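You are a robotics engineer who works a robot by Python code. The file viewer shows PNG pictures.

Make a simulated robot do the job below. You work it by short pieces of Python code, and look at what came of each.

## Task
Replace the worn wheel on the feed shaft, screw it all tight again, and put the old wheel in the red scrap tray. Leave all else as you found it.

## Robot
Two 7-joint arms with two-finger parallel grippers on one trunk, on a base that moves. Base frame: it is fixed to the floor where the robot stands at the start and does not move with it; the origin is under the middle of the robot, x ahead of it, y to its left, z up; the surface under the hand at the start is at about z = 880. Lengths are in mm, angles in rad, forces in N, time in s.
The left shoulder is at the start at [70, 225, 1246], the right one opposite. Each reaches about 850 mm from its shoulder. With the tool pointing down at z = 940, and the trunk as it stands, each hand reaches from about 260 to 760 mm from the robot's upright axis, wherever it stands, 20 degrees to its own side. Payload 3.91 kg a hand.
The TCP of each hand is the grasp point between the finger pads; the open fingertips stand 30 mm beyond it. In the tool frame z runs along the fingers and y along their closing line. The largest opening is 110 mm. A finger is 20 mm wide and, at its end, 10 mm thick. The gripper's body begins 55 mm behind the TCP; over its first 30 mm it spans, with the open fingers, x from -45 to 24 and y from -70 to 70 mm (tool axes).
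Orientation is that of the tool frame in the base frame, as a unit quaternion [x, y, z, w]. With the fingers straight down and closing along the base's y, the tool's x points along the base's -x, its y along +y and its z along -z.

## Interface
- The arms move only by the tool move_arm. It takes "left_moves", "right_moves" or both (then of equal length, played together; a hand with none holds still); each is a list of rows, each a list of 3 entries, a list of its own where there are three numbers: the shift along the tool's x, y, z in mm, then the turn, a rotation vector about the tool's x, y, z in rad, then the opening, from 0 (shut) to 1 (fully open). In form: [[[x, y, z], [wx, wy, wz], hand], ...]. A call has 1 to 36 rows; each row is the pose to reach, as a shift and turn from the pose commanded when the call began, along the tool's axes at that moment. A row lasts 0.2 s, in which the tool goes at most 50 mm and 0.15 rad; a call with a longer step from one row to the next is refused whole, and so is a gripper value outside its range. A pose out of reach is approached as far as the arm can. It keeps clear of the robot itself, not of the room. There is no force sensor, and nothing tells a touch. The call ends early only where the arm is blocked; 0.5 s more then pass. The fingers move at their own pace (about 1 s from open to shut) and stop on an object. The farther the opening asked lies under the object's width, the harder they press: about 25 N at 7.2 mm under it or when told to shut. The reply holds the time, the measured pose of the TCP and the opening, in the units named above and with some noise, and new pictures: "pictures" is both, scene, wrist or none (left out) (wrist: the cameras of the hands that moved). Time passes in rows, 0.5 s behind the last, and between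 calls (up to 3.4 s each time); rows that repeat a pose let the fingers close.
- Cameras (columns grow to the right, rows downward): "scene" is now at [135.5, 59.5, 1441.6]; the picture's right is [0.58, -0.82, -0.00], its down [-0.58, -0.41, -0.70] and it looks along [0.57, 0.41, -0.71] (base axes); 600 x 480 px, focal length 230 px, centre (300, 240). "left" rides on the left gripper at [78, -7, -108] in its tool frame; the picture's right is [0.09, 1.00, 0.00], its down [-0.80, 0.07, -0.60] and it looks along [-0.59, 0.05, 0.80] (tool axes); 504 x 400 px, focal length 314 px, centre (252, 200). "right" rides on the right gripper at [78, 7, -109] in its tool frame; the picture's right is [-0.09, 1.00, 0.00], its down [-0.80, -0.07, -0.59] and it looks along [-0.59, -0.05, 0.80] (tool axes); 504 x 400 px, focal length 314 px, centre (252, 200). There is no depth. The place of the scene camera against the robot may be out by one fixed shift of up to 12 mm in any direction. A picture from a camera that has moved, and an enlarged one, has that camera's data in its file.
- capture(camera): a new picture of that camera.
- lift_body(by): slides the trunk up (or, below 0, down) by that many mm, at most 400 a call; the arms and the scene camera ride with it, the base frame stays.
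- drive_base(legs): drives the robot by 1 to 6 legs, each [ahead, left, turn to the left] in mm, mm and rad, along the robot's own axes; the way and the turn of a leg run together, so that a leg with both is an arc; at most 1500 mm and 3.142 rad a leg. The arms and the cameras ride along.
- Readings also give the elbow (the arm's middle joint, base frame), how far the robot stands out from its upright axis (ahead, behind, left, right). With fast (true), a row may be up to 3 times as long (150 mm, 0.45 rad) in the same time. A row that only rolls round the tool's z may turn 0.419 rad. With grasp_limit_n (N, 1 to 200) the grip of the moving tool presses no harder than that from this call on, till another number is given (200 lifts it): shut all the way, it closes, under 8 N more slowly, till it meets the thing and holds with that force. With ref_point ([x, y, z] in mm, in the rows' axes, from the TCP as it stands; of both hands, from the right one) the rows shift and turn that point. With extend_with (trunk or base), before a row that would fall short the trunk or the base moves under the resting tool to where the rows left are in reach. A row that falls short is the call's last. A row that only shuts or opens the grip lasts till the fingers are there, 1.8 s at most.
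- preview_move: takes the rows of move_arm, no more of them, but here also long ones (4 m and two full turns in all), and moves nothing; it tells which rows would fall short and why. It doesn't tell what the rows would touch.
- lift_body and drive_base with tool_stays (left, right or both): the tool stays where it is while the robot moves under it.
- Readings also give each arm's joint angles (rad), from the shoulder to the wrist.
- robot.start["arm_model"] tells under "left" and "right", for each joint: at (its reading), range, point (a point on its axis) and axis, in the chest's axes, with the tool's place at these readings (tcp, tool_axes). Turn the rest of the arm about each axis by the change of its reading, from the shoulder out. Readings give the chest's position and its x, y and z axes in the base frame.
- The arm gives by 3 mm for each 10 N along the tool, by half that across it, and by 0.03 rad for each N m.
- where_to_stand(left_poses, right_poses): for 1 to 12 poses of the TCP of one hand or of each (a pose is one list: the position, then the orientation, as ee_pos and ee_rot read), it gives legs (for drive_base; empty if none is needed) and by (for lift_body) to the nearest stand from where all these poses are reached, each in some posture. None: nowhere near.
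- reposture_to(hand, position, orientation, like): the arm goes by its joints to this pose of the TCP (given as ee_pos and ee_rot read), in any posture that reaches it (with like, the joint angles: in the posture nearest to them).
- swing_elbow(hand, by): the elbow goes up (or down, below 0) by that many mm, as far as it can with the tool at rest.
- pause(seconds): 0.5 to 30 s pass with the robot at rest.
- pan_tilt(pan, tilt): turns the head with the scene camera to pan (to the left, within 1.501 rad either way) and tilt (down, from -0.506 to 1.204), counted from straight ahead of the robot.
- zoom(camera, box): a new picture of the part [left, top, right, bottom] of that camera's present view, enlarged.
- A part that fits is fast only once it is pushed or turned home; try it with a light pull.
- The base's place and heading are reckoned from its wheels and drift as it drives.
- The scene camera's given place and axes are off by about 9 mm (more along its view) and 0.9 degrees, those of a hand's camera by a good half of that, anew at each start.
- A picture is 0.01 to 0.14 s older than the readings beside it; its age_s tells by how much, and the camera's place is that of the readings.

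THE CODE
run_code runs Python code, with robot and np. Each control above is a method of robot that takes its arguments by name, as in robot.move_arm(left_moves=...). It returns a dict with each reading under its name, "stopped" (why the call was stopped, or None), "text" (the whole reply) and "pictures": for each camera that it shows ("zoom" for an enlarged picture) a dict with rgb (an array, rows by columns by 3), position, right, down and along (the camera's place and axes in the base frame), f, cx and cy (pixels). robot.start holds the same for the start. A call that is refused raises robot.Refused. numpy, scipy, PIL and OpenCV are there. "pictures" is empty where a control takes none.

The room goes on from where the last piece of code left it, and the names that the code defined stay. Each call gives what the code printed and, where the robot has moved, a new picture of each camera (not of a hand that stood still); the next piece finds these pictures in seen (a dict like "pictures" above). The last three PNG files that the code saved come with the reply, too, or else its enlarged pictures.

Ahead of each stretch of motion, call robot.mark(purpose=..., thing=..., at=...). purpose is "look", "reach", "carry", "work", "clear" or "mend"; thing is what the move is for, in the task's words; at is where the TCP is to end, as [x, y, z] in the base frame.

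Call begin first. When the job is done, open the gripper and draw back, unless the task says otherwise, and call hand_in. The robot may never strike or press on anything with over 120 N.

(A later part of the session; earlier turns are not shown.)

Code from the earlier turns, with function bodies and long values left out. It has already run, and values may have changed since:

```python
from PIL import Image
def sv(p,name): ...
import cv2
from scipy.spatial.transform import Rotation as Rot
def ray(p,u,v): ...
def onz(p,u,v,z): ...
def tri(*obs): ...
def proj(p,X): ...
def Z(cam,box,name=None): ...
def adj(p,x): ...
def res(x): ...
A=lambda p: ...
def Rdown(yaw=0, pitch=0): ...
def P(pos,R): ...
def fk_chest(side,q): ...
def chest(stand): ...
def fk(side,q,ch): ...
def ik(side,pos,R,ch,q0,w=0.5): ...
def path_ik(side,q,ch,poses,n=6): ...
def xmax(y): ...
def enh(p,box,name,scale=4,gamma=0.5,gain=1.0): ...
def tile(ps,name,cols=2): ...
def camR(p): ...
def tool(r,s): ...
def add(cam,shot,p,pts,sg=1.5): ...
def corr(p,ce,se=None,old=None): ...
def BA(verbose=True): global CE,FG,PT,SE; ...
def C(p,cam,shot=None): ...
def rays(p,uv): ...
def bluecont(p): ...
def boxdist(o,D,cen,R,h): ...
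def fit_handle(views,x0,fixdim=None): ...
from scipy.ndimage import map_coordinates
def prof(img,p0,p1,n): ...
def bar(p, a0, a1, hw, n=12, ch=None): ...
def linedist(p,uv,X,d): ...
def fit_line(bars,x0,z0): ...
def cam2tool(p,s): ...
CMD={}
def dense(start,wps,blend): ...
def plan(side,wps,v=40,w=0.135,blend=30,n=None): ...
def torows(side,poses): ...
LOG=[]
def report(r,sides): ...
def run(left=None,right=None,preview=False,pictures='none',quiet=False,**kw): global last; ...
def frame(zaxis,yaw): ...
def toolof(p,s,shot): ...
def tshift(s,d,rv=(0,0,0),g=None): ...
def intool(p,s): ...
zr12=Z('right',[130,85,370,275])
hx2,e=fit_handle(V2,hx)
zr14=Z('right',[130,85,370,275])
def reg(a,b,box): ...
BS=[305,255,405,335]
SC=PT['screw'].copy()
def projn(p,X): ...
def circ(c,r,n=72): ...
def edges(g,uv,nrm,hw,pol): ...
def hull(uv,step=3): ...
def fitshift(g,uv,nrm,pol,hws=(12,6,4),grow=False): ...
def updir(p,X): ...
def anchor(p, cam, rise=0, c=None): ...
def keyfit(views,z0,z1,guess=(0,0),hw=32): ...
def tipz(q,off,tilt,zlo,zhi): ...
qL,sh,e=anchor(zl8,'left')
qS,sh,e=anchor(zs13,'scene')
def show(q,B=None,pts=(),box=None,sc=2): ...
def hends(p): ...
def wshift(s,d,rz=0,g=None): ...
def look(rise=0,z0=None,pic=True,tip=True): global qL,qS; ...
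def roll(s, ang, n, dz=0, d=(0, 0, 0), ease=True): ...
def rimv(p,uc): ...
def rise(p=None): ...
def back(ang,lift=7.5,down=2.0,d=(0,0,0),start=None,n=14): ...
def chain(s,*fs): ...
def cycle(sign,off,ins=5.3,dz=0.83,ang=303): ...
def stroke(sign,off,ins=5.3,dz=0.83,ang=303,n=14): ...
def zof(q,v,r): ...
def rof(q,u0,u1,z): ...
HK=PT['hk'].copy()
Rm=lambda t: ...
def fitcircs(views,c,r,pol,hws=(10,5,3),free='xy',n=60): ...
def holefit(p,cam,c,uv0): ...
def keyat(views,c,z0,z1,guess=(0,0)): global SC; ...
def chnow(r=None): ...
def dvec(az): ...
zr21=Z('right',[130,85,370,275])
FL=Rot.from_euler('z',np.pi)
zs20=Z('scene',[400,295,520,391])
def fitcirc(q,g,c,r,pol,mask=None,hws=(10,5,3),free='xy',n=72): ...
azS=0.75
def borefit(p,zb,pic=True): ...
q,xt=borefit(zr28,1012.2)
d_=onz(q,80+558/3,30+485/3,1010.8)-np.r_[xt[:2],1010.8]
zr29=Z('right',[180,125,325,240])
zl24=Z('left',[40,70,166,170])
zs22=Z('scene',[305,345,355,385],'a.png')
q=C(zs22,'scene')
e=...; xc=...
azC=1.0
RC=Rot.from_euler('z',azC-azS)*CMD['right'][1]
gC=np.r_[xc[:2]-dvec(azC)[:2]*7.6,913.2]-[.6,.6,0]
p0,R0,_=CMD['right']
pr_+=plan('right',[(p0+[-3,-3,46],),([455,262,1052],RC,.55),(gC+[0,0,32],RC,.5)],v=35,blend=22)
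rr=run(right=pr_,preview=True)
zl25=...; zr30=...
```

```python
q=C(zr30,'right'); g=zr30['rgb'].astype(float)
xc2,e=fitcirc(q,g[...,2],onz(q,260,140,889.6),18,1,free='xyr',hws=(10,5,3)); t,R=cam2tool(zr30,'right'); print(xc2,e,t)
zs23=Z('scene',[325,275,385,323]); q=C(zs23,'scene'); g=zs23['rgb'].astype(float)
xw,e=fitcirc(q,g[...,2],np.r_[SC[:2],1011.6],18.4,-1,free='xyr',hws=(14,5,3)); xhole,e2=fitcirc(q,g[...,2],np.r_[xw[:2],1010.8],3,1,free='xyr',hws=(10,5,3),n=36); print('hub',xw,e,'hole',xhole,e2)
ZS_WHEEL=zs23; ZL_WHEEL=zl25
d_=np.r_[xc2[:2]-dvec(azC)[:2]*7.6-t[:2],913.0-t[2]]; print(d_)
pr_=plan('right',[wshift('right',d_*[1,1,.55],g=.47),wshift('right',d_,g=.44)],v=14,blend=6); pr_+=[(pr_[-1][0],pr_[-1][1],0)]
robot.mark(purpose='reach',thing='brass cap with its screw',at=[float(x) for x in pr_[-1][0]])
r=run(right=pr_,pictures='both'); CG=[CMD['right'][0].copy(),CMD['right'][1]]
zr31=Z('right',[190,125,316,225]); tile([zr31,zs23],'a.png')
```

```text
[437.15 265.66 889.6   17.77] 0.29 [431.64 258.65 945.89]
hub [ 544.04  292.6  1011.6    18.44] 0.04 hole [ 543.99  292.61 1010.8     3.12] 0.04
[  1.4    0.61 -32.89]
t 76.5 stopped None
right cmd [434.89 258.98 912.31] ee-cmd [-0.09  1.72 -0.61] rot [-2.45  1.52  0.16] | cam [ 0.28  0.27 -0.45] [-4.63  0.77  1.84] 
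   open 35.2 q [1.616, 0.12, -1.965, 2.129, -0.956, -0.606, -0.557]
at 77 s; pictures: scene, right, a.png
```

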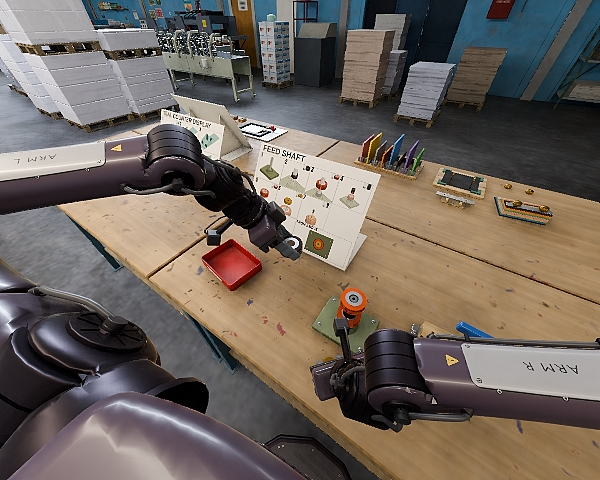

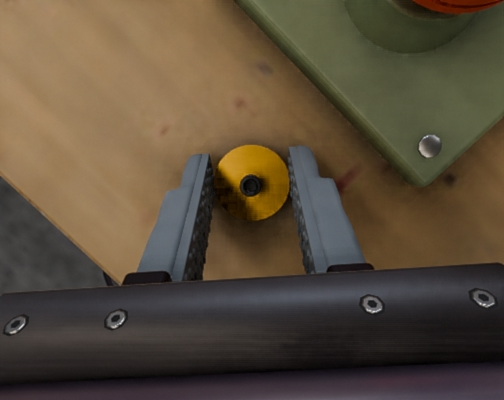

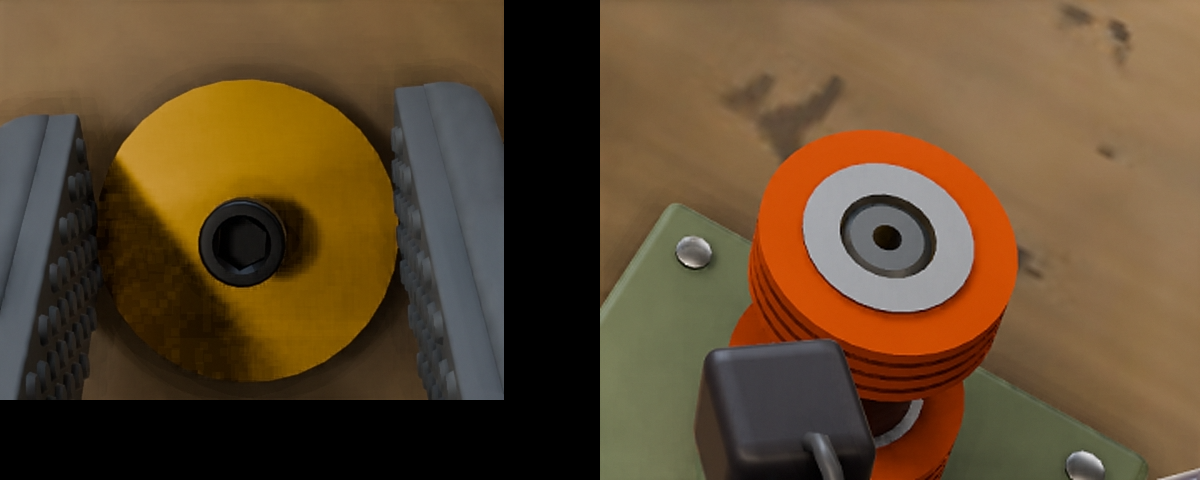

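```python
q=C(zr31,'right'); g=zr31['rgb'].astype(float)
xc3,e=fitcirc(q,g[...,2],onz(q,250,230,889.6),18,1,mask=lambda uv,n:abs(n[:,0])<.85,free='xyr',hws=(10,5,3)); t,R=cam2tool(zr31,'right'); print(xc3,e,xc3[:3]-t)
rel=xc3[:3]-t
pS=np.r_[SC[:2]-rel[:2]-[.5,.3],1051.8]
p0=CMD['right'][0]
pr_=plan('right',[(p0+[2,0,70],),([460,263,1066],),(pS+[-4,-1,16],),(pS,)],v=35,blend=25)
print(np.array([p[0] for p in pr_])); rr=run(right=pr_,preview=True)
robot.mark(purpose='carry',thing='brass cap with its screw',at=[float(x) for x in pS])
if 'every row is in reach' in rr['text']:
    r=run(right=pr_,pictures='both')
    zr32=Z('right',[180,125,325,240]); zl26=Z('left',[35,95,145,185]); tile([zl26,zr32],'a.png')
```

```text
[438.85 265.44 889.6   17.81] 0.61 [  3.68   6.19 -22.26]
[[ 435.43  258.98  931.16]
 [ 436.4   258.99  962.58]
 [ 440.48  259.61  993.72]
 [ 448.43  260.99 1024.1 ]
 [ 458.53  262.99 1053.65]
 [ 484.73  270.37 1066.59]
 [ 514.85  279.34 1067.26]
 [ 536.39  285.69 1062.28]
 [ 539.44  286.48 1051.8 ]]
9 rows: every row is in reach
t 78.7 stopped None
right cmd [ 539.44  286.48 1051.8 ] ee-cmd [0.16 0.82 0.3 ] rot [-2.45  1.52  0.16] | cam [-0.37  1.38  0.83] [-3.06  0.01  1.84] 
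   open 35.2 q [1.843, 0.25, -1.682, 1.953, -1.108, -0.155, -0.709]
at 79 s; pictures: scene, right, a.png
```

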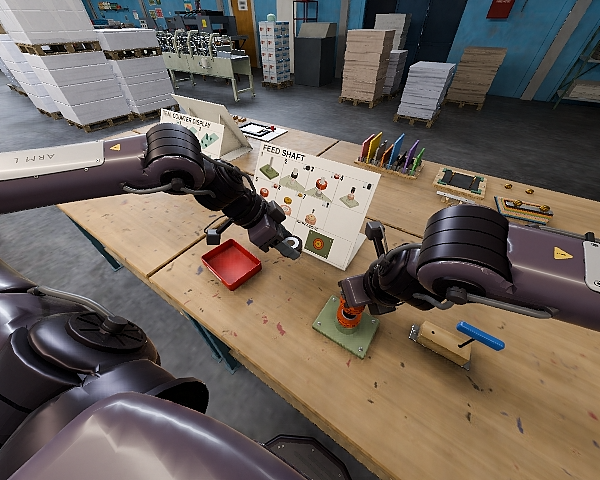

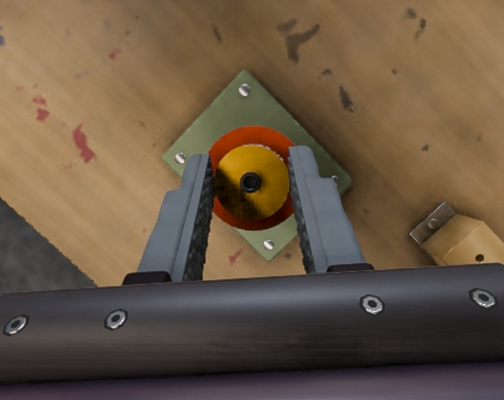

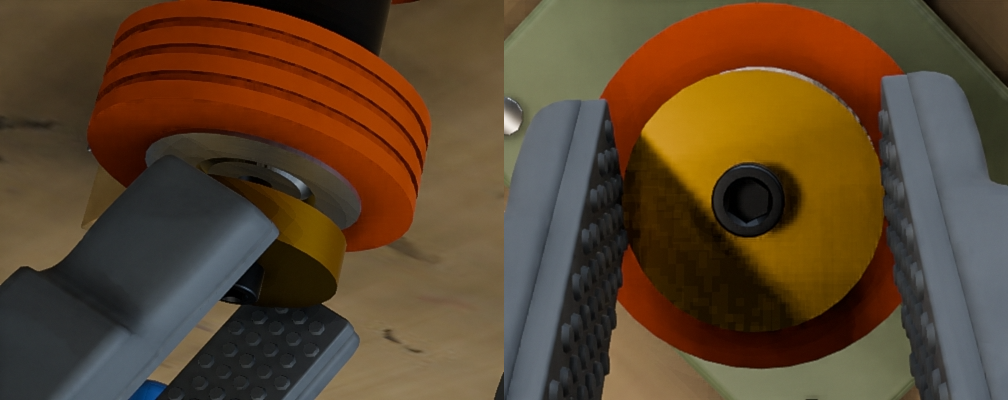

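```python
def capfit(p,zcap,pic=True,hz=0):
    q=C(p,'right'); g=p['rgb'].astype(float); mk=lambda uv,n:abs(n[:,0])<.68
    xw,e1=fitcirc(q,g[...,0]-g[...,1],onz(q,254,188,1010.6),27,-1,mask=lambda uv,n:(abs(n[:,0])<.68)&(uv[:,1]>0),free='xyr',hws=(18,6,3),n=120)
    xc,e2=fitcirc(q,g[...,1],onz(q,250,200,zcap),17.8,0,mask=lambda uv,n:(abs(n[:,0])<.85)&(n[:,0]+n[:,1]*-.6>-.3),free='xy',hws=(5,3),n=90)
    xs,e3=fitcirc(q,g[...,0]-g[...,2],onz(q,244,200,zcap+5.5+hz),4.8,1,free='xyr',hws=(8,4,3),n=40)
    print('wheel',xw,e1,'cap',xc,e2,'head',xs,e3,'\nwheel-head',xw[:2]-xs[:2],'wheel-cap',xw[:2]-xc[:2])
    if pic: Image.fromarray(show(q,None,[circ(x[:3],x[3],120) for x in(xw,xc,xs)],[50,0,460,400],2)).save('a.png')
    return xw,xc,xs
t,R=cam2tool(zr32,'right'); xw,xc4,xs=capfit(zr32,t[2]+rel[2])
```

```text
wheel [ 543.44  294.04 1010.6    28.02] 0.23 cap [ 543.53  293.9  1030.37   17.8 ] 0.6 head [ 543.2   294.76 1035.87    4.85] 0.28 
wheel-head [ 0.25 -0.71] wheel-cap [-0.08  0.14]
at 79 s; pictures: a.png
```

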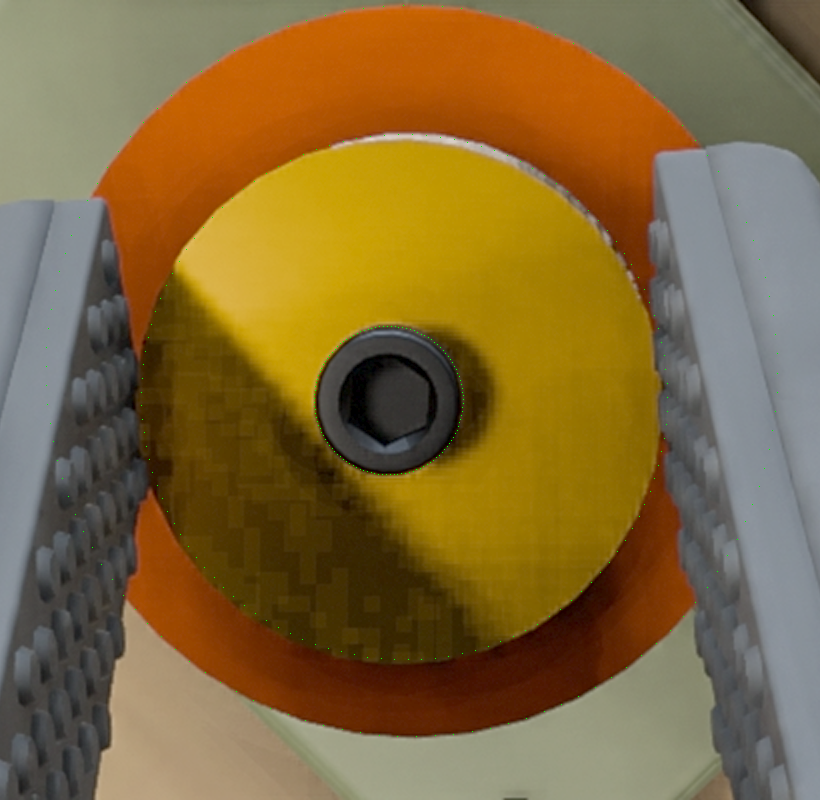

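```python
pr_=[wshift('right',[.2,-.55,-z]) for z in (2.5,5.5,8,9.2)]
r=run(right=pr_,pictures='both')
zr33=Z('right',[180,125,325,240]); zl27=Z('left',[45,110,135,182]); tile([zl27,zr33],'b.png')
xw,xc4,xs=capfit(zr33,1020.8,hz=3.7)
```

```text
t 79.6 stopped None
right cmd [ 539.64  285.93 1042.6 ] ee-cmd [0.66 0.07 2.7 ] rot [-1.13 -4.94 -0.05] | cam [ 0.72 -0.29  1.09] [-1.14 -1.47  0.58] 
   open 35.2 q [1.829, 0.25, -1.695, 1.953, -1.096, -0.175, -0.717]
wheel [ 544.32  292.33 1010.6    27.8 ] 0.23 cap [ 544.6   292.22 1020.8    17.8 ] 0.66 head [ 543.99  292.19 1030.      4.83] 0.28 
wheel-head [0.33 0.14] wheel-cap [-0.28  0.11]
at 80 s; pictures: scene, right, b.png, a.png
```

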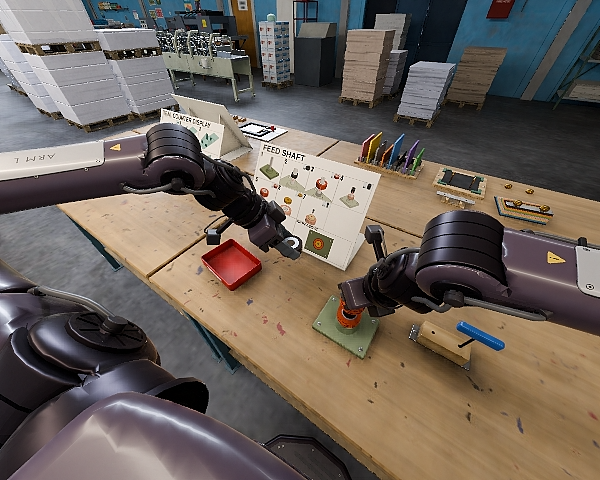

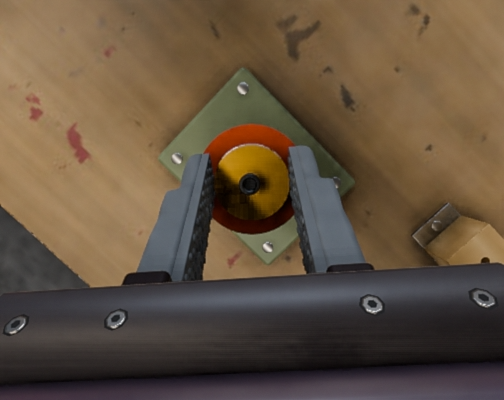

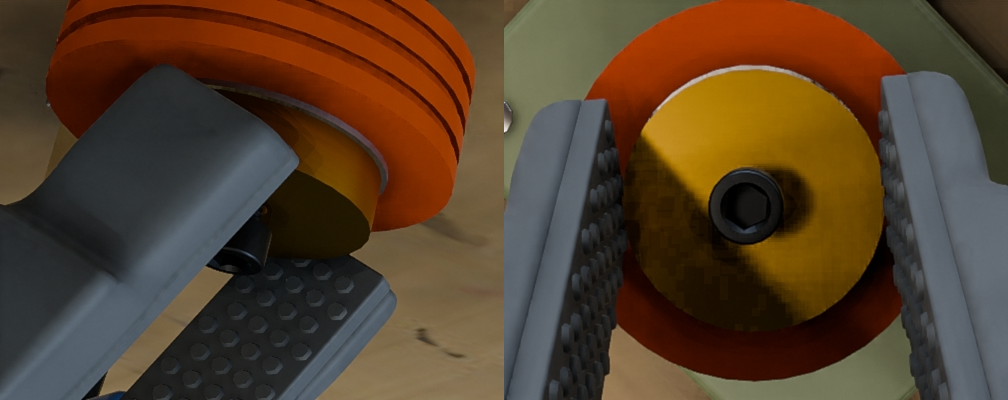

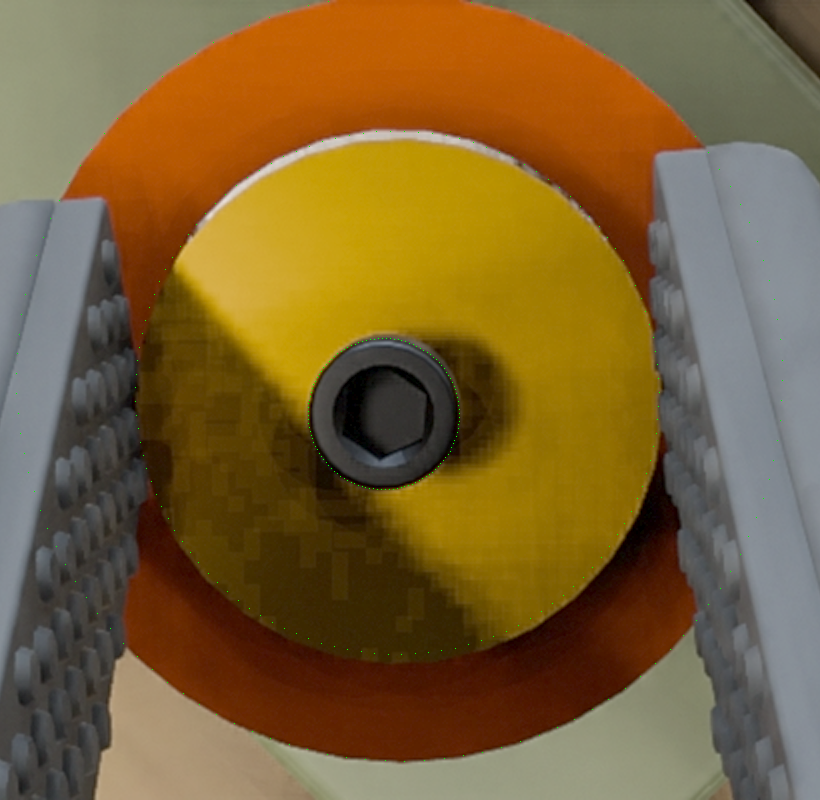

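```python
zl28=Z('left',[45,110,129,177]); q=C(zl28,'left'); g=zl28['rgb'].astype(float)
# anchor on the wheel's outline, using the picture of the bare wheel as the reference
qw=C(ZL_WHEEL,'left'); gw=ZL_WHEEL['rgb'].astype(float)
xh_,e=fitcirc(qw,gw[...,2],np.r_[SC[:2],1011.6],18.4,-1,free='xy',hws=(14,6,3)); print('hub in ref',xh_,e)
def wheelrim(q,g,c):
    uv,n=hull(projn(q,circ(np.r_[c[:2],1010.6],27.6)),4); k=(n[:,0]>.35)&(n[:,1]>-.1)|((n[:,0]<-.85)&(n[:,1]>-.3)); k&=(uv[:,0]<480)&(uv[:,0]>10)
    return fitshift(g[...,0]-g[...,1],uv[k],n[k],-1,hws=(10,5,3))
s1=wheelrim(qw,gw,xh_); s2=wheelrim(q,g,xh_); print(s1,s2)
q['cx']+=s2[0][0]-s1[0][0]*1.19; q['cy']+=s2[0][1]-s1[0][1]*1.19
hc=xh_[:2]-[.33,.14]
im=show(q,None,[circ(np.r_[hc,1026.65+3.7],4.8,40),circ(np.r_[xh_[:2],1020.7],17.8,120),circ(np.r_[xh_[:2],1010.6],27.6,150)],[170,130,490,330],3)
Image.fromarray(im).save('a.png')
```

```text
hub in ref [ 543.53  293.47 1011.6    18.4 ] 0.54
(array([-1.31,  2.75,  0.  ]), np.float64(0.7361976823403785)) (array([-7.98, 11.21,  0.  ]), np.float64(0.44989587274197396))
at 80 s; pictures: a.png
```

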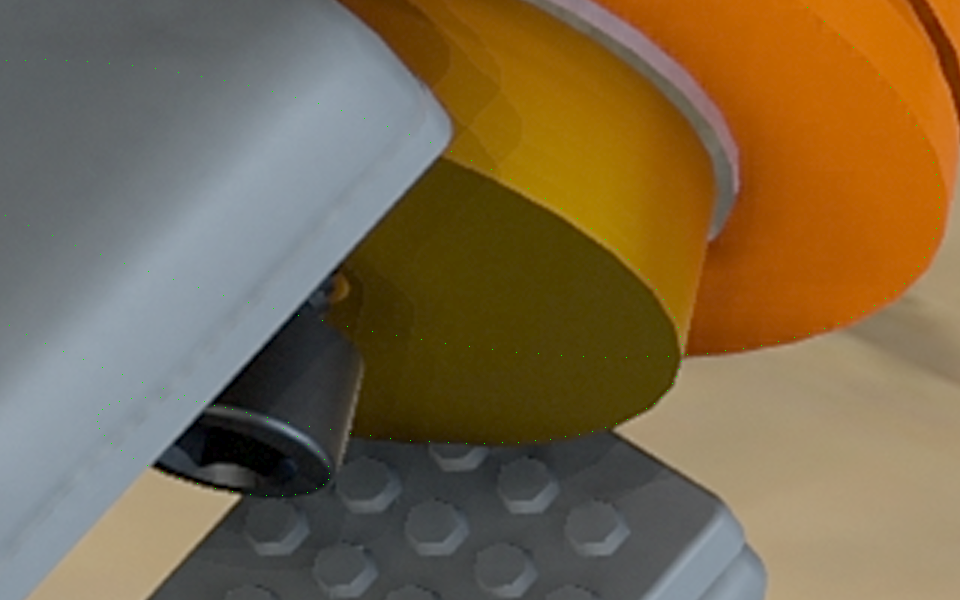

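```python
zs24=Z('scene',[410,295,520,383],'a.png')
V=[(C(zs20,'scene'),bluecont(zs20)[::5]),(C(zr21,'right'),bluecont(zr21)[::5][bluecont(zr21)[::5][:,1]<390])]
hx4,e=fit_handle(V,np.r_[660,66,991,1.716,.001,.001,hx2[6:]],fixdim=hx2[6:]); print(hx4,hx4[3:6]*1000,e)
qa=holefit(zl25,'left',HK,(141,270)); qb=holefit(zs24,'scene',HK,(268,278))
def barq(q,a0,a1,hw): return (q,bar(q,a0,a1,hw,ch=0))
print(proj(qb,hx4[:3]))
```

```text
[653.29  62.24 990.39   1.71  -0.02  -0.06  78.53  14.59  20.95   4.44] [1712.65  -18.17  -62.16] 0.35234485053782083
hole [-2.62 -1.74] [-0.15 -0.78  0.11] 0.15058276178661473
hole [-2.74 -1.24] [2.84 1.47 0.42] 0.12496229381700202
[380.2  222.05]
at 80 s; pictures: a.png
```

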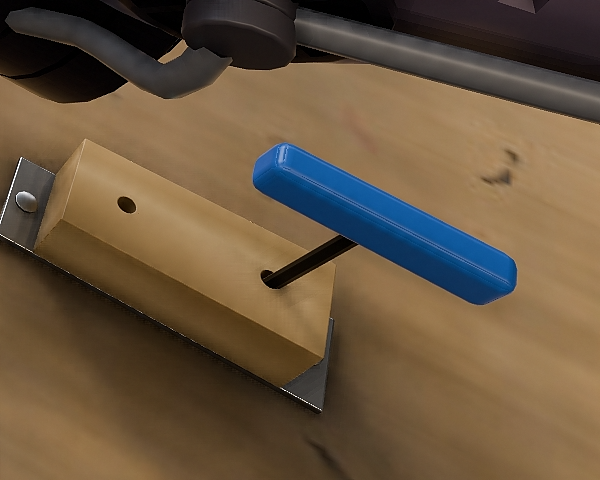

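```python
Bk=[barq(qa,(130,282),(96,388),20),barq(qb,(285,274),(338,248),14)]
lx,f=fit_line(Bk,[655,68,-.03,-.06],HK[2]); print(lx[:2],lx[2:]*1000,f.std(),lx[:2]+lx[2:]*70.8)
kup=np.r_[lx[2:],1]; kup/=np.linalg.norm(kup); kc=np.r_[lx[:2]+lx[2:]*70.8,990.6]
Rk=frame(-kup,1.713+np.pi)
p0,R0,_=CMD['right']
pr_=[(p0,R0,.45)]; CMD['right'][2]=.45
pr_+=plan('right',[(p0+[-3,-5,42],),([610,140,1105],Rdown(1.45,.12)*FL,.42),(kc+kup*70,Rk,.38)],v=35,blend=25)
print(np.array([p[0] for p in pr_])); rr=run(right=pr_,preview=True)
robot.mark(purpose='reach',thing='hex key',at=[float(x) for x in pr_[-1][0]])
if 'every row is in reach' in rr['text']:
    r=run(right=pr_,pictures='both')
    zr34=Z('right',[150,35,350,194]); zl29=Z('left',[30,150,114,217]); zs25=Z('scene',[410,295,520,383]); zs26=Z('scene',[325,275,385,323]); tile([zl29,zr34,zs25,zs26],'a.png')
```

```text
[655.26  67.54] [-32.43 -71.46] 0.007684123247199328 [652.96  62.48]
[[ 539.64  285.93 1042.6 ]
 [ 538.19  283.51 1062.89]
 [ 545.24  264.5  1086.59]
 [ 560.81  234.5  1091.32]
 [ 576.44  204.46 1095.67]
 [ 592.08  174.42 1100.02]
 [ 607.7   144.24 1102.04]
 [ 622.16  115.35 1091.67]
 [ 635.75   87.8  1076.77]
 [ 645.94   67.13 1065.6 ]
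 [ 650.7    57.49 1060.39]]
11 rows: every row is in reach
t 83.1 stopped None
right cmd [ 650.7    57.49 1060.39] ee-cmd [1.2  1.41 0.71] rot [ 4.81  1.22 -8.95] | cam [-0.09 -0.24  0.03] [ 2.42  1.45 -6.42] 
   open 41.8 q [2.149, 0.586, -2.086, 1.777, -1.215, 0.415, -1.974]
at 83 s; pictures: scene, right, a.png
```

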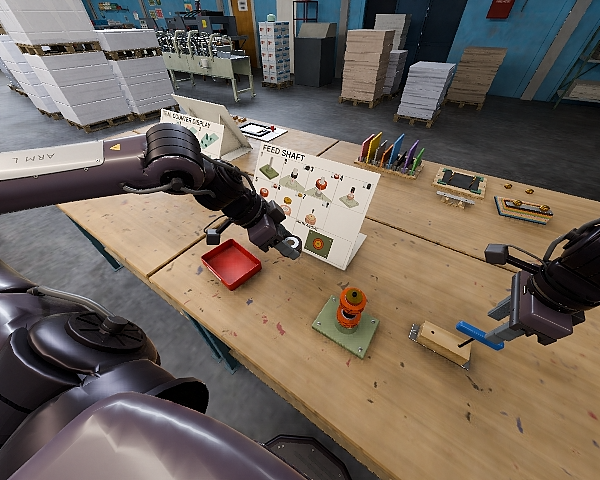

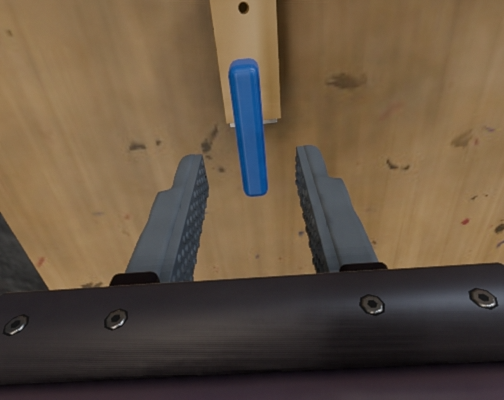

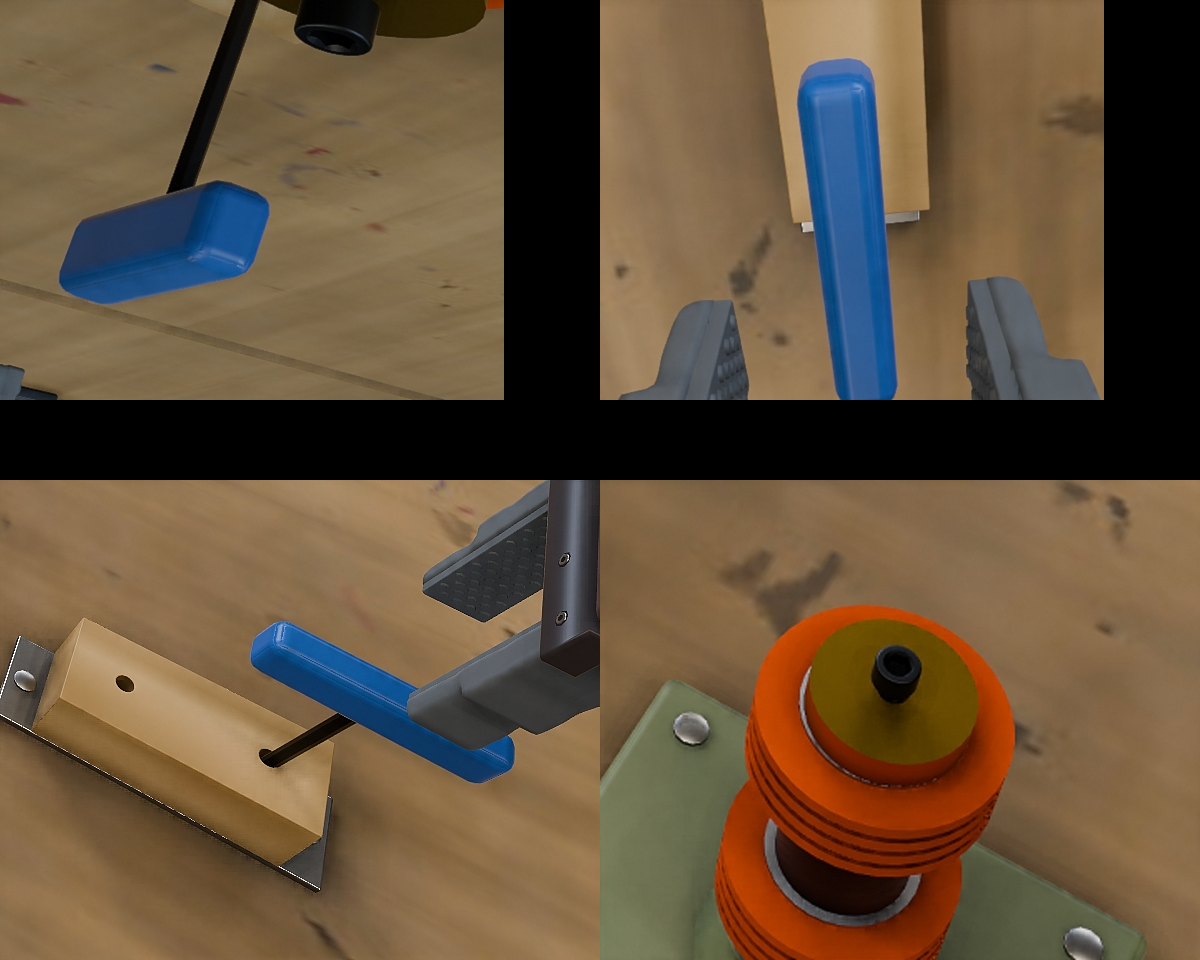

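```python
zr35=Z('right',[140,40,360,215])
hx5,e=fit_handle([(intool(zr35,'right'),bluecont(zr35)[::3])],np.r_[0.1,0.1,70,0.001,0.001,0.001,hx2[6:]],fixdim=hx2[6:]); print(hx5,hx5[3:6]*1000,e)
t,R=cam2tool(zr35,'right'); print(R.inv().apply(kc-t),R.inv().apply(kup)*1000)
V=[(C(zs24,'scene'),bluecont(zs24)[::5]),(C(zr35,'right'),bluecont(zr35)[::5]),(C(zl29,'left'),bluecont(zl29)[::5])]
hx6,e=fit_handle(V,hx4,fixdim=hx2[6:]); print(hx6,hx6[3:6]*1000,e,R.inv().apply(hx6[:3]-t))
```

```text
[ 0.98 -0.01 64.89 -0.    0.01  0.1  78.53 14.59 20.95  4.44] [-4.4   6.52 95.57] 0.13854320020966948
[ 0.06  0.17 70.05] [    2.33    -0.67 -1000.  ]
[652.37  62.53 991.64   1.71  -0.01  -0.06  78.53  14.59  20.95   4.44] [1714.39  -12.97  -62.03] 0.29330172557135403 [ 0.26 -0.37 69.  ]
at 83 s; pictures: 233_zoom.png
```

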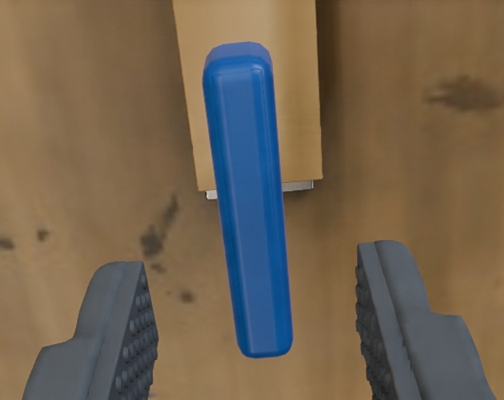

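```python
w_=tshift('right',[-0.3,0,60.6],(0,0,-.004),0.28)
robot.mark(purpose='reach',thing='hex key',at=[float(x) for x in w_[0]])
r=run(right=plan('right',[w_],v=25),pictures='wrist')
zr36=Z('right',[130,85,370,275]); print(hends(zr14),hends(zr36)); tile([zr12,zr36],'a.png')
hx5,e=fit_handle([(intool(zr36,'right'),bluecont(zr36)[::3])],np.r_[0.1,0.1,10,0.001,0.001,0.001,hx2[6:]],fixdim=hx2[6:]); print(hx5,hx5[3:6]*1000,e)
```

```text
t 84.6 stopped None
right cmd [652.7   61.51 999.95] ee-cmd [ 0.5   0.69 -0.05] rot [ 2.17 -1.8  -4.63] | cam [-0.16  0.14  1.53] [ 0.42 -0.03 -4.3 ] 
   open 34.8 q [2.025, 0.567, -2.121, 1.763, -1.124, 0.302, -1.965]
[ 0.12  0.38  2.75 -1.53  0.01 -0.01] [-4.15  4.5   4.27 -3.52  1.63 -0.64]
[ 1.13 -0.25  6.56  0.    0.01  0.05 78.53 14.59 20.95  4.44] [ 2.37  8.91 51.36] 0.1889835562362045
at 85 s; pictures: scene, right, a.png
```

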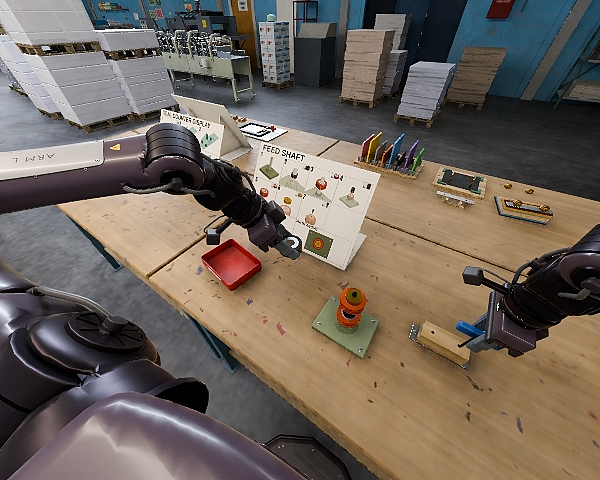

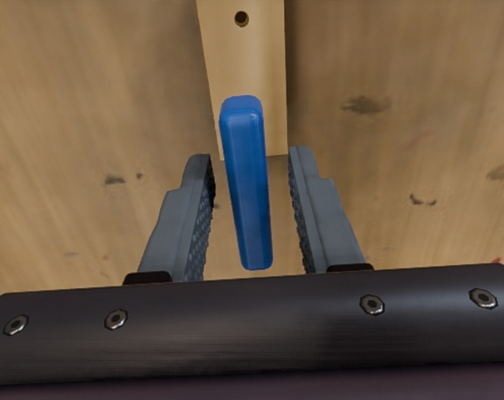

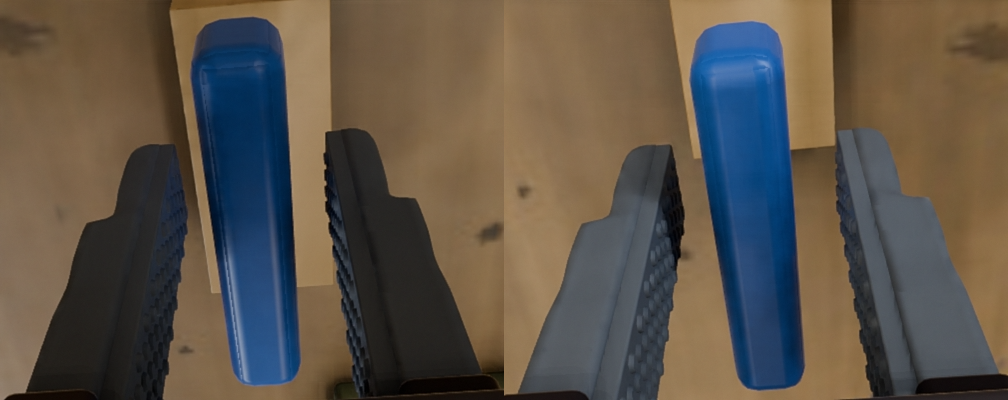

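```python
r=run(right=[tshift('right',[0,0,0],g=0)],pictures='wrist')
KG2=[CMD['right'][0].copy(),CMD['right'][1]]
a_=enh(zr33,[197,161,287,251],'a.png',6,0.5,2); zs27=Z('scene',[333,279,373,311]); 
b_=enh(zs27,[260,160,400,300],'a.png',4,0.5,2); tile([a_,b_],'a.png')
```

```text
t 85.6 stopped None
right cmd [652.7   61.51 999.95] ee-cmd [ 0.4   0.79 -0.05] rot [-0.65 -2.01 -4.68] | cam [-0.42  0.26  1.48] [-0.34 -0.36 -4.18] 
   open 15.4 q [2.025, 0.567, -2.121, 1.763, -1.126, 0.302, -1.965]
at 86 s; pictures: scene, right, a.png
```

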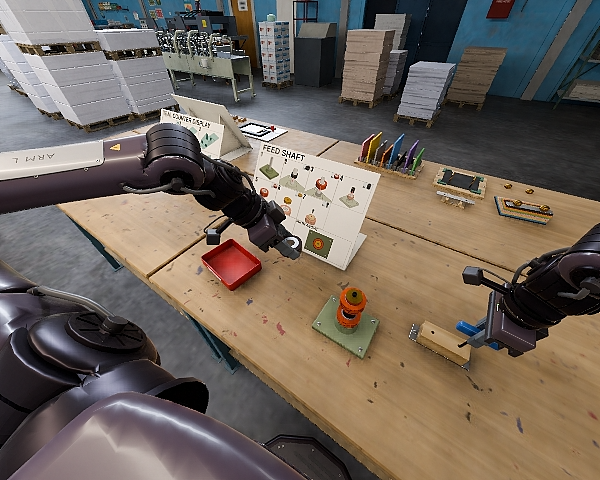

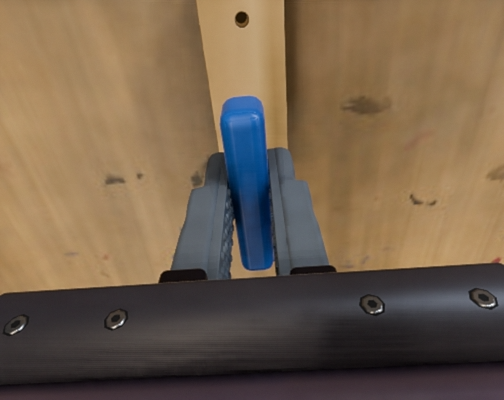

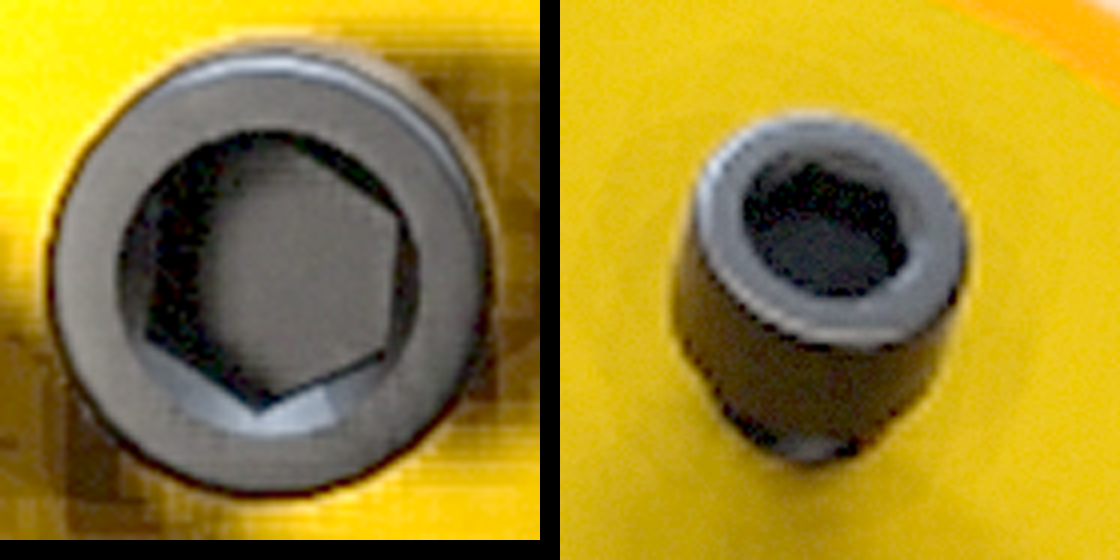

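```python
q=C(zr33,'right'); H=np.array([onz(q,197+u/6,161+v/6,1029.7) for u,v in[(262,410),(386,352),(396,212),(280,140),(157,195),(143,338)]])
d=H-H.mean(0); an=np.arctan2(d[:,1],d[:,0]); ph=np.angle(np.exp(6j*an).mean())/6; print(np.degrees(an),np.degrees(ph),np.linalg.norm(d,axis=1))
q=C(zs27,'scene'); c_=onz(q,260+271/4,160+224/4,1030.4); H=np.array([onz(q,260+u/4,160+v/4,1029.9) for u,v in[(255,165),(318,190),(347,250)]]); d=H-c_; print(np.degrees(np.arctan2(d[:,1],d[:,0])),c_)
yawT=np.degrees(ph)-90
while yawT<315: yawT+=60
print('yaw',yawT)
```

```text
[-130.85  -70.92  -10.43   48.81  107.84  169.39] -11.027094920678492 [2.91 2.96 2.99 2.88 2.95 3.05]
[ 42.45  -8.04 -63.88] [ 543.88  292.69 1030.4 ]
yaw 318.9729050793215
at 86 s; pictures: none, as the robot has not moved
```

```python
p0=CMD['right'][0]; up=-CMD['right'][1].apply([0,0,1]); RT=Rdown(np.radians(319.3))
tgt=np.r_[SC[:2]+[.2,-.3],1153]
path=plan('right',[(p0+up*75,),([635,105,1165],Rdown(np.radians(290))),(tgt+[0,0,16],RT),(tgt,)],v=35,blend=22)
print(np.array([p[0] for p in path])); rr=run(right=path,preview=True)
robot.mark(purpose='carry',thing='hex key',at=[float(x) for x in tgt])
if 'every row is in reach' in rr['text']:
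    r=run(right=path,pictures='both')
    BL=[38,128,122,195]
    zl30=Z('left',BL); zs28=Z('scene',BS); tile([zl30,zs28],'a.png')
```

```text
[[ 652.05   60.07 1020.09]
 [ 650.96   57.7  1053.67]
 [ 648.17   63.03 1086.49]
 [ 643.29   78.49 1115.99]
 [ 638.34   94.34 1145.29]
 [ 628.44  118.4  1164.71]
 [ 613.78  148.66 1165.93]
 [ 599.07  178.95 1166.58]
 [ 584.36  209.23 1167.22]
 [ 569.64  239.52 1167.87]
 [ 554.93  269.8  1168.51]
 [ 544.27  291.73 1164.53]
 [ 543.82  292.67 1153.  ]]
13 rows: every row is in reach
t 88.8 stopped None
right cmd [ 543.82  292.67 1153.  ] ee-cmd [1.88 1.83 0.1 ] rot [ 3.75 -1.39 -2.74] | cam [ 0.78  0.83 -0.02] [ 1.15  2.82 -6.52] 
   open 15.4 q [2.375, -0.136, -1.95, 1.449, -1.162, 0.846, -2.243]
at 89 s; pictures: scene, right, a.png
```

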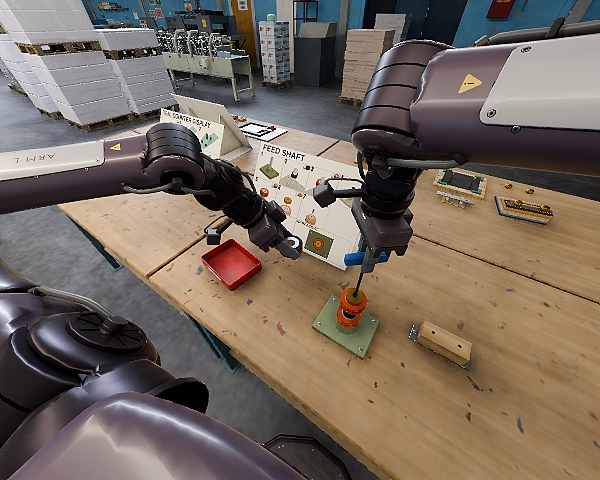

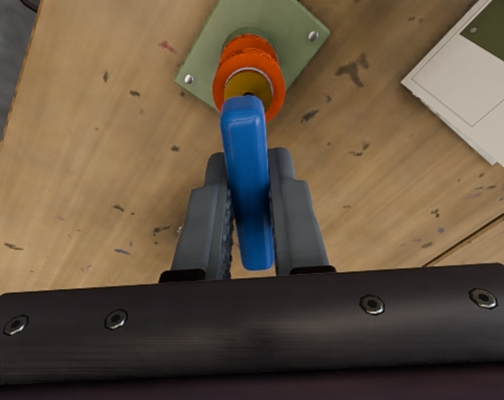

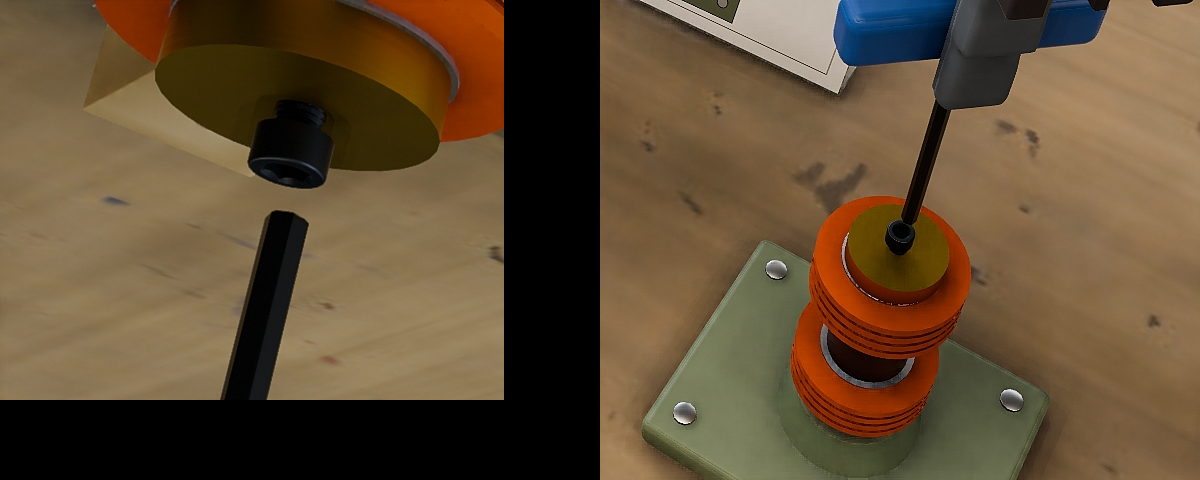

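```python
def rise2(p,guess):
    q=C(p,'left'); g=p['rgb'].astype(float)
    uv,n=hull(projn(q,circ(np.r_[SC[:2],1020.7],17.8)),3); u,_=updir(q,SC); c=proj(q,SC); lat=(uv-c)@np.array([u[1],-u[0]])
    k=((n@u)>-.1)&(abs(lat)>55)
    sh,e=fitshift(g[...,2]+.3*g[...,0],uv[k],n[k],0,hws=(14,6,3)); q['cx']+=sh[0];q['cy']+=sh[1]
    v=SC-q['position']; v[2]=0; v/=np.linalg.norm(v); s_=np.array([-v[1],v[0],0])
    zs=np.arange(guess-1.6,guess+1.6,.02); pr=0
    for a in (-.35,-.2,0,.2,.35):
        X=SC-v*4.6*np.cos(a)+s_*4.6*np.sin(a); uv=projn(q,X+np.outer(zs,[0,0,1]))-.5
        pr=pr+map_coordinates(g[...,2],[uv[:,1],uv[:,0]],order=3)
    pr=cv2.GaussianBlur(pr[None],(0,0),3)[0]; return zs[np.argmax(pr)],sh,e
def look(rise=0,z0=14,tip=True):
    global qL,qS
    a_=Z('left',BL); b_=Z('scene',BS)
    qL,s1,e1=anchor(a_,'left',rise); qS,s2,e2=anchor(b_,'scene',rise)
    rs,sh,e_=rise2(a_,rise-.15)
    off,tilt,e,wd,B=keyfit([qL,qS],SC[2]+rise+z0,SC[2]+58)
    q=C(a_,'left'); q['cx']+=sh[0]; q['cy']+=sh[1]
    print('anch',s1,s2,'off',off,'tilt',tilt*1000,'res %.2f'%e,wd,('tip %.2f'%(tipz(q,off,tilt,SC[2]+rise+.5,SC[2]+25)-SC[2])) if tip else '','rise raw %.2f'%rs,sh,round(e_,2))
    Mm=[circ(SC+[0,0,rise],4.8,24)]
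    tile([show(qL,B[0][1],Mm,[200,70,380,270],3),show(qS,B[1][1],Mm,[240,120,380,320],3)],'a.png')
    return off,tilt,rs
RISE=3.72; off,tilt,rs0=look(RISE)
```

```text
anch [-5.05  7.54 -1.69] [-0.09  0.66 -0.58] off [ 2.02 -0.49] tilt [ 3.23 -0.59] res 0.01 [np.float64(5.3), np.float64(5.46)] tip 9.41 rise raw 3.57 [-6.18  7.08  0.  ] 0.24
at 89 s; pictures: a.png
```

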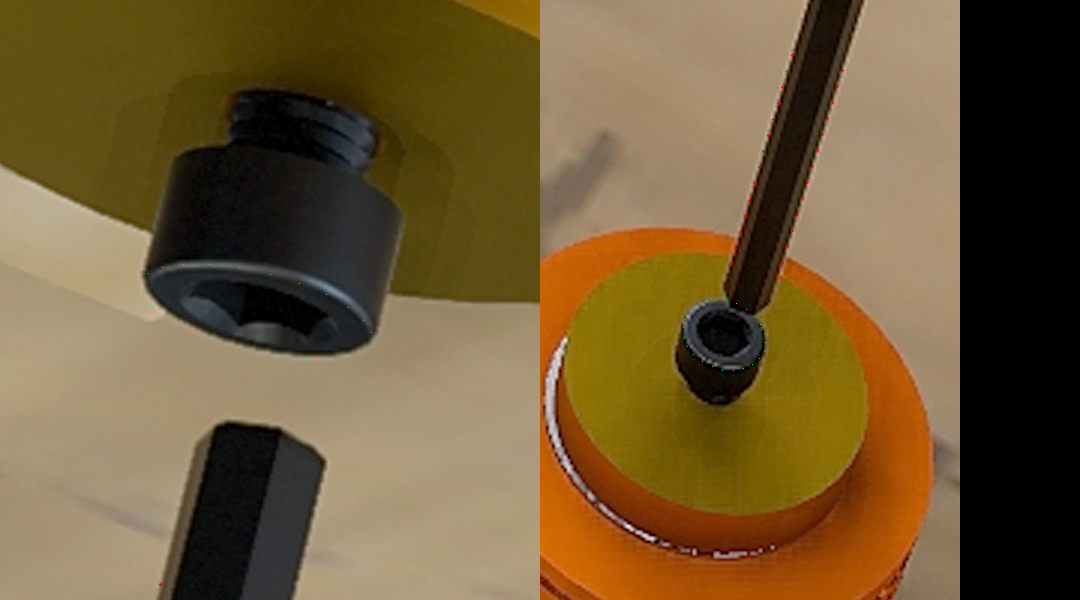

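```python
r=run(right=[wshift('right',[-1.3,.3,-2.5]),wshift('right',[-1.75,.4,-4.7])])
off,tilt,rs=look(RISE,tip=False)
```

```text
t 89.6 stopped None
right cmd [ 542.07  293.07 1148.3 ] ee-cmd [ 0.13 -0.37 -0.9 ] rot [ 2.57  1.18 -2.74] 
   open 15.4 q [2.365, -0.133, -1.948, 1.461, -1.157, 0.831, -2.231]
anch [-5.24  8.17 -1.78] [ 0.69 -0.14 -0.47] off [-0.42  0.01] tilt [3.81 1.45] res 0.00 [np.float64(5.29), np.float64(5.46)]  rise raw 3.57 [-6.28  7.48  0.  ] 0.22
at 90 s; pictures: scene, right, a.png
```

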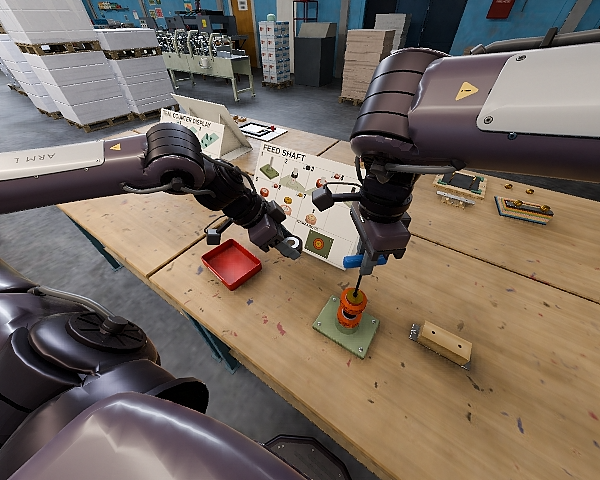

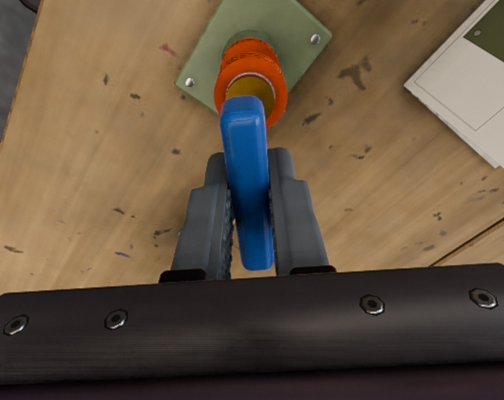

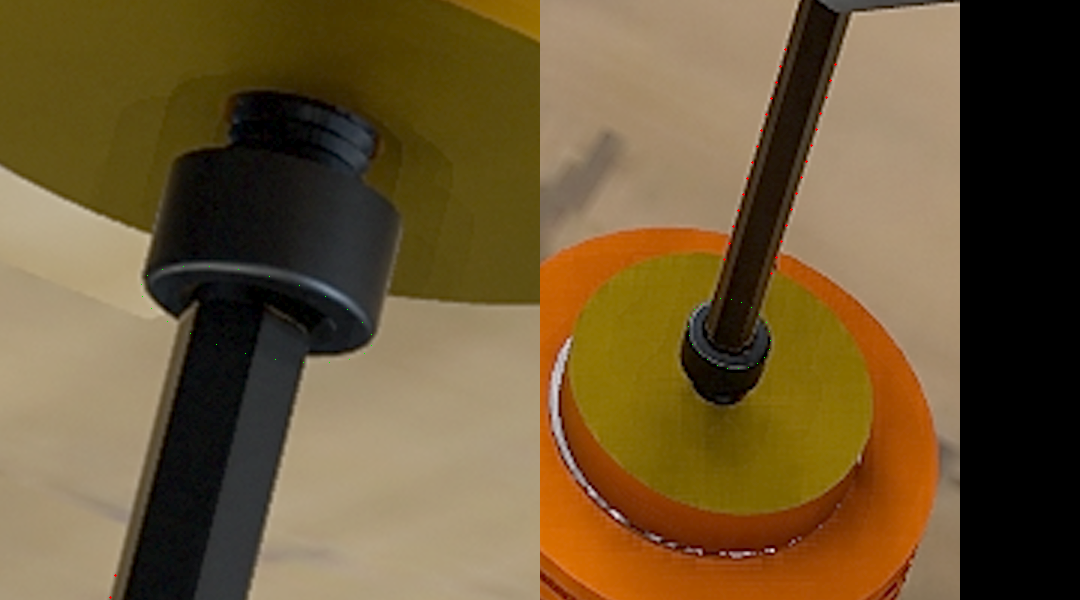

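```python
ECC=np.array([-.6,.7,0])
def roll(s,ang,n,dz=0,d=(0,0,0),ease=True):
    p,R,g=CMD[s]; wt=np.ones(n)
    if ease and n>=3: wt[0]=.6; wt[-1]=.6
    o=[]
    for t in wt.cumsum()/wt.sum():
        Rt=R*Rot.from_rotvec([0,0,-ang*t]); o.append((p+R.apply([0,0,-dz*t])+np.array(d)*t+R.apply(ECC)-Rt.apply(ECC),Rt,g))
    return o
robot.mark(purpose='work',thing='screw',at=[float(x) for x in CMD['right'][0]-[0,0,6]])
r=run(right=stroke(-1,off,ins=5.2,dz=.75,ang=280,n=14)); TIN=280
off,tilt,rs=look(RISE-.7,tip=False); print('rise',rs+.15)
```

```text
t 93.2 stopped None
right cmd [ 543.25  292.28 1142.35] ee-cmd [-0.25  0.42  0.95] rot [ 0.54  4.44 -7.  ] 
   open 15.4 q [2.299, -0.12, -1.888, 1.442, -1.251, 0.768, 2.608]
anch [-6.82  9.06 -1.87] [ 1.57  0.45 -0.45] off [-0.05  0.09] tilt [ 6.2  -3.32] res 0.01 [np.float64(5.17), np.float64(5.03)]  rise raw 2.87 [-8.07  8.73  0.  ] 0.23
rise 3.020000000000002
at 93 s; pictures: scene, right, a.png
```

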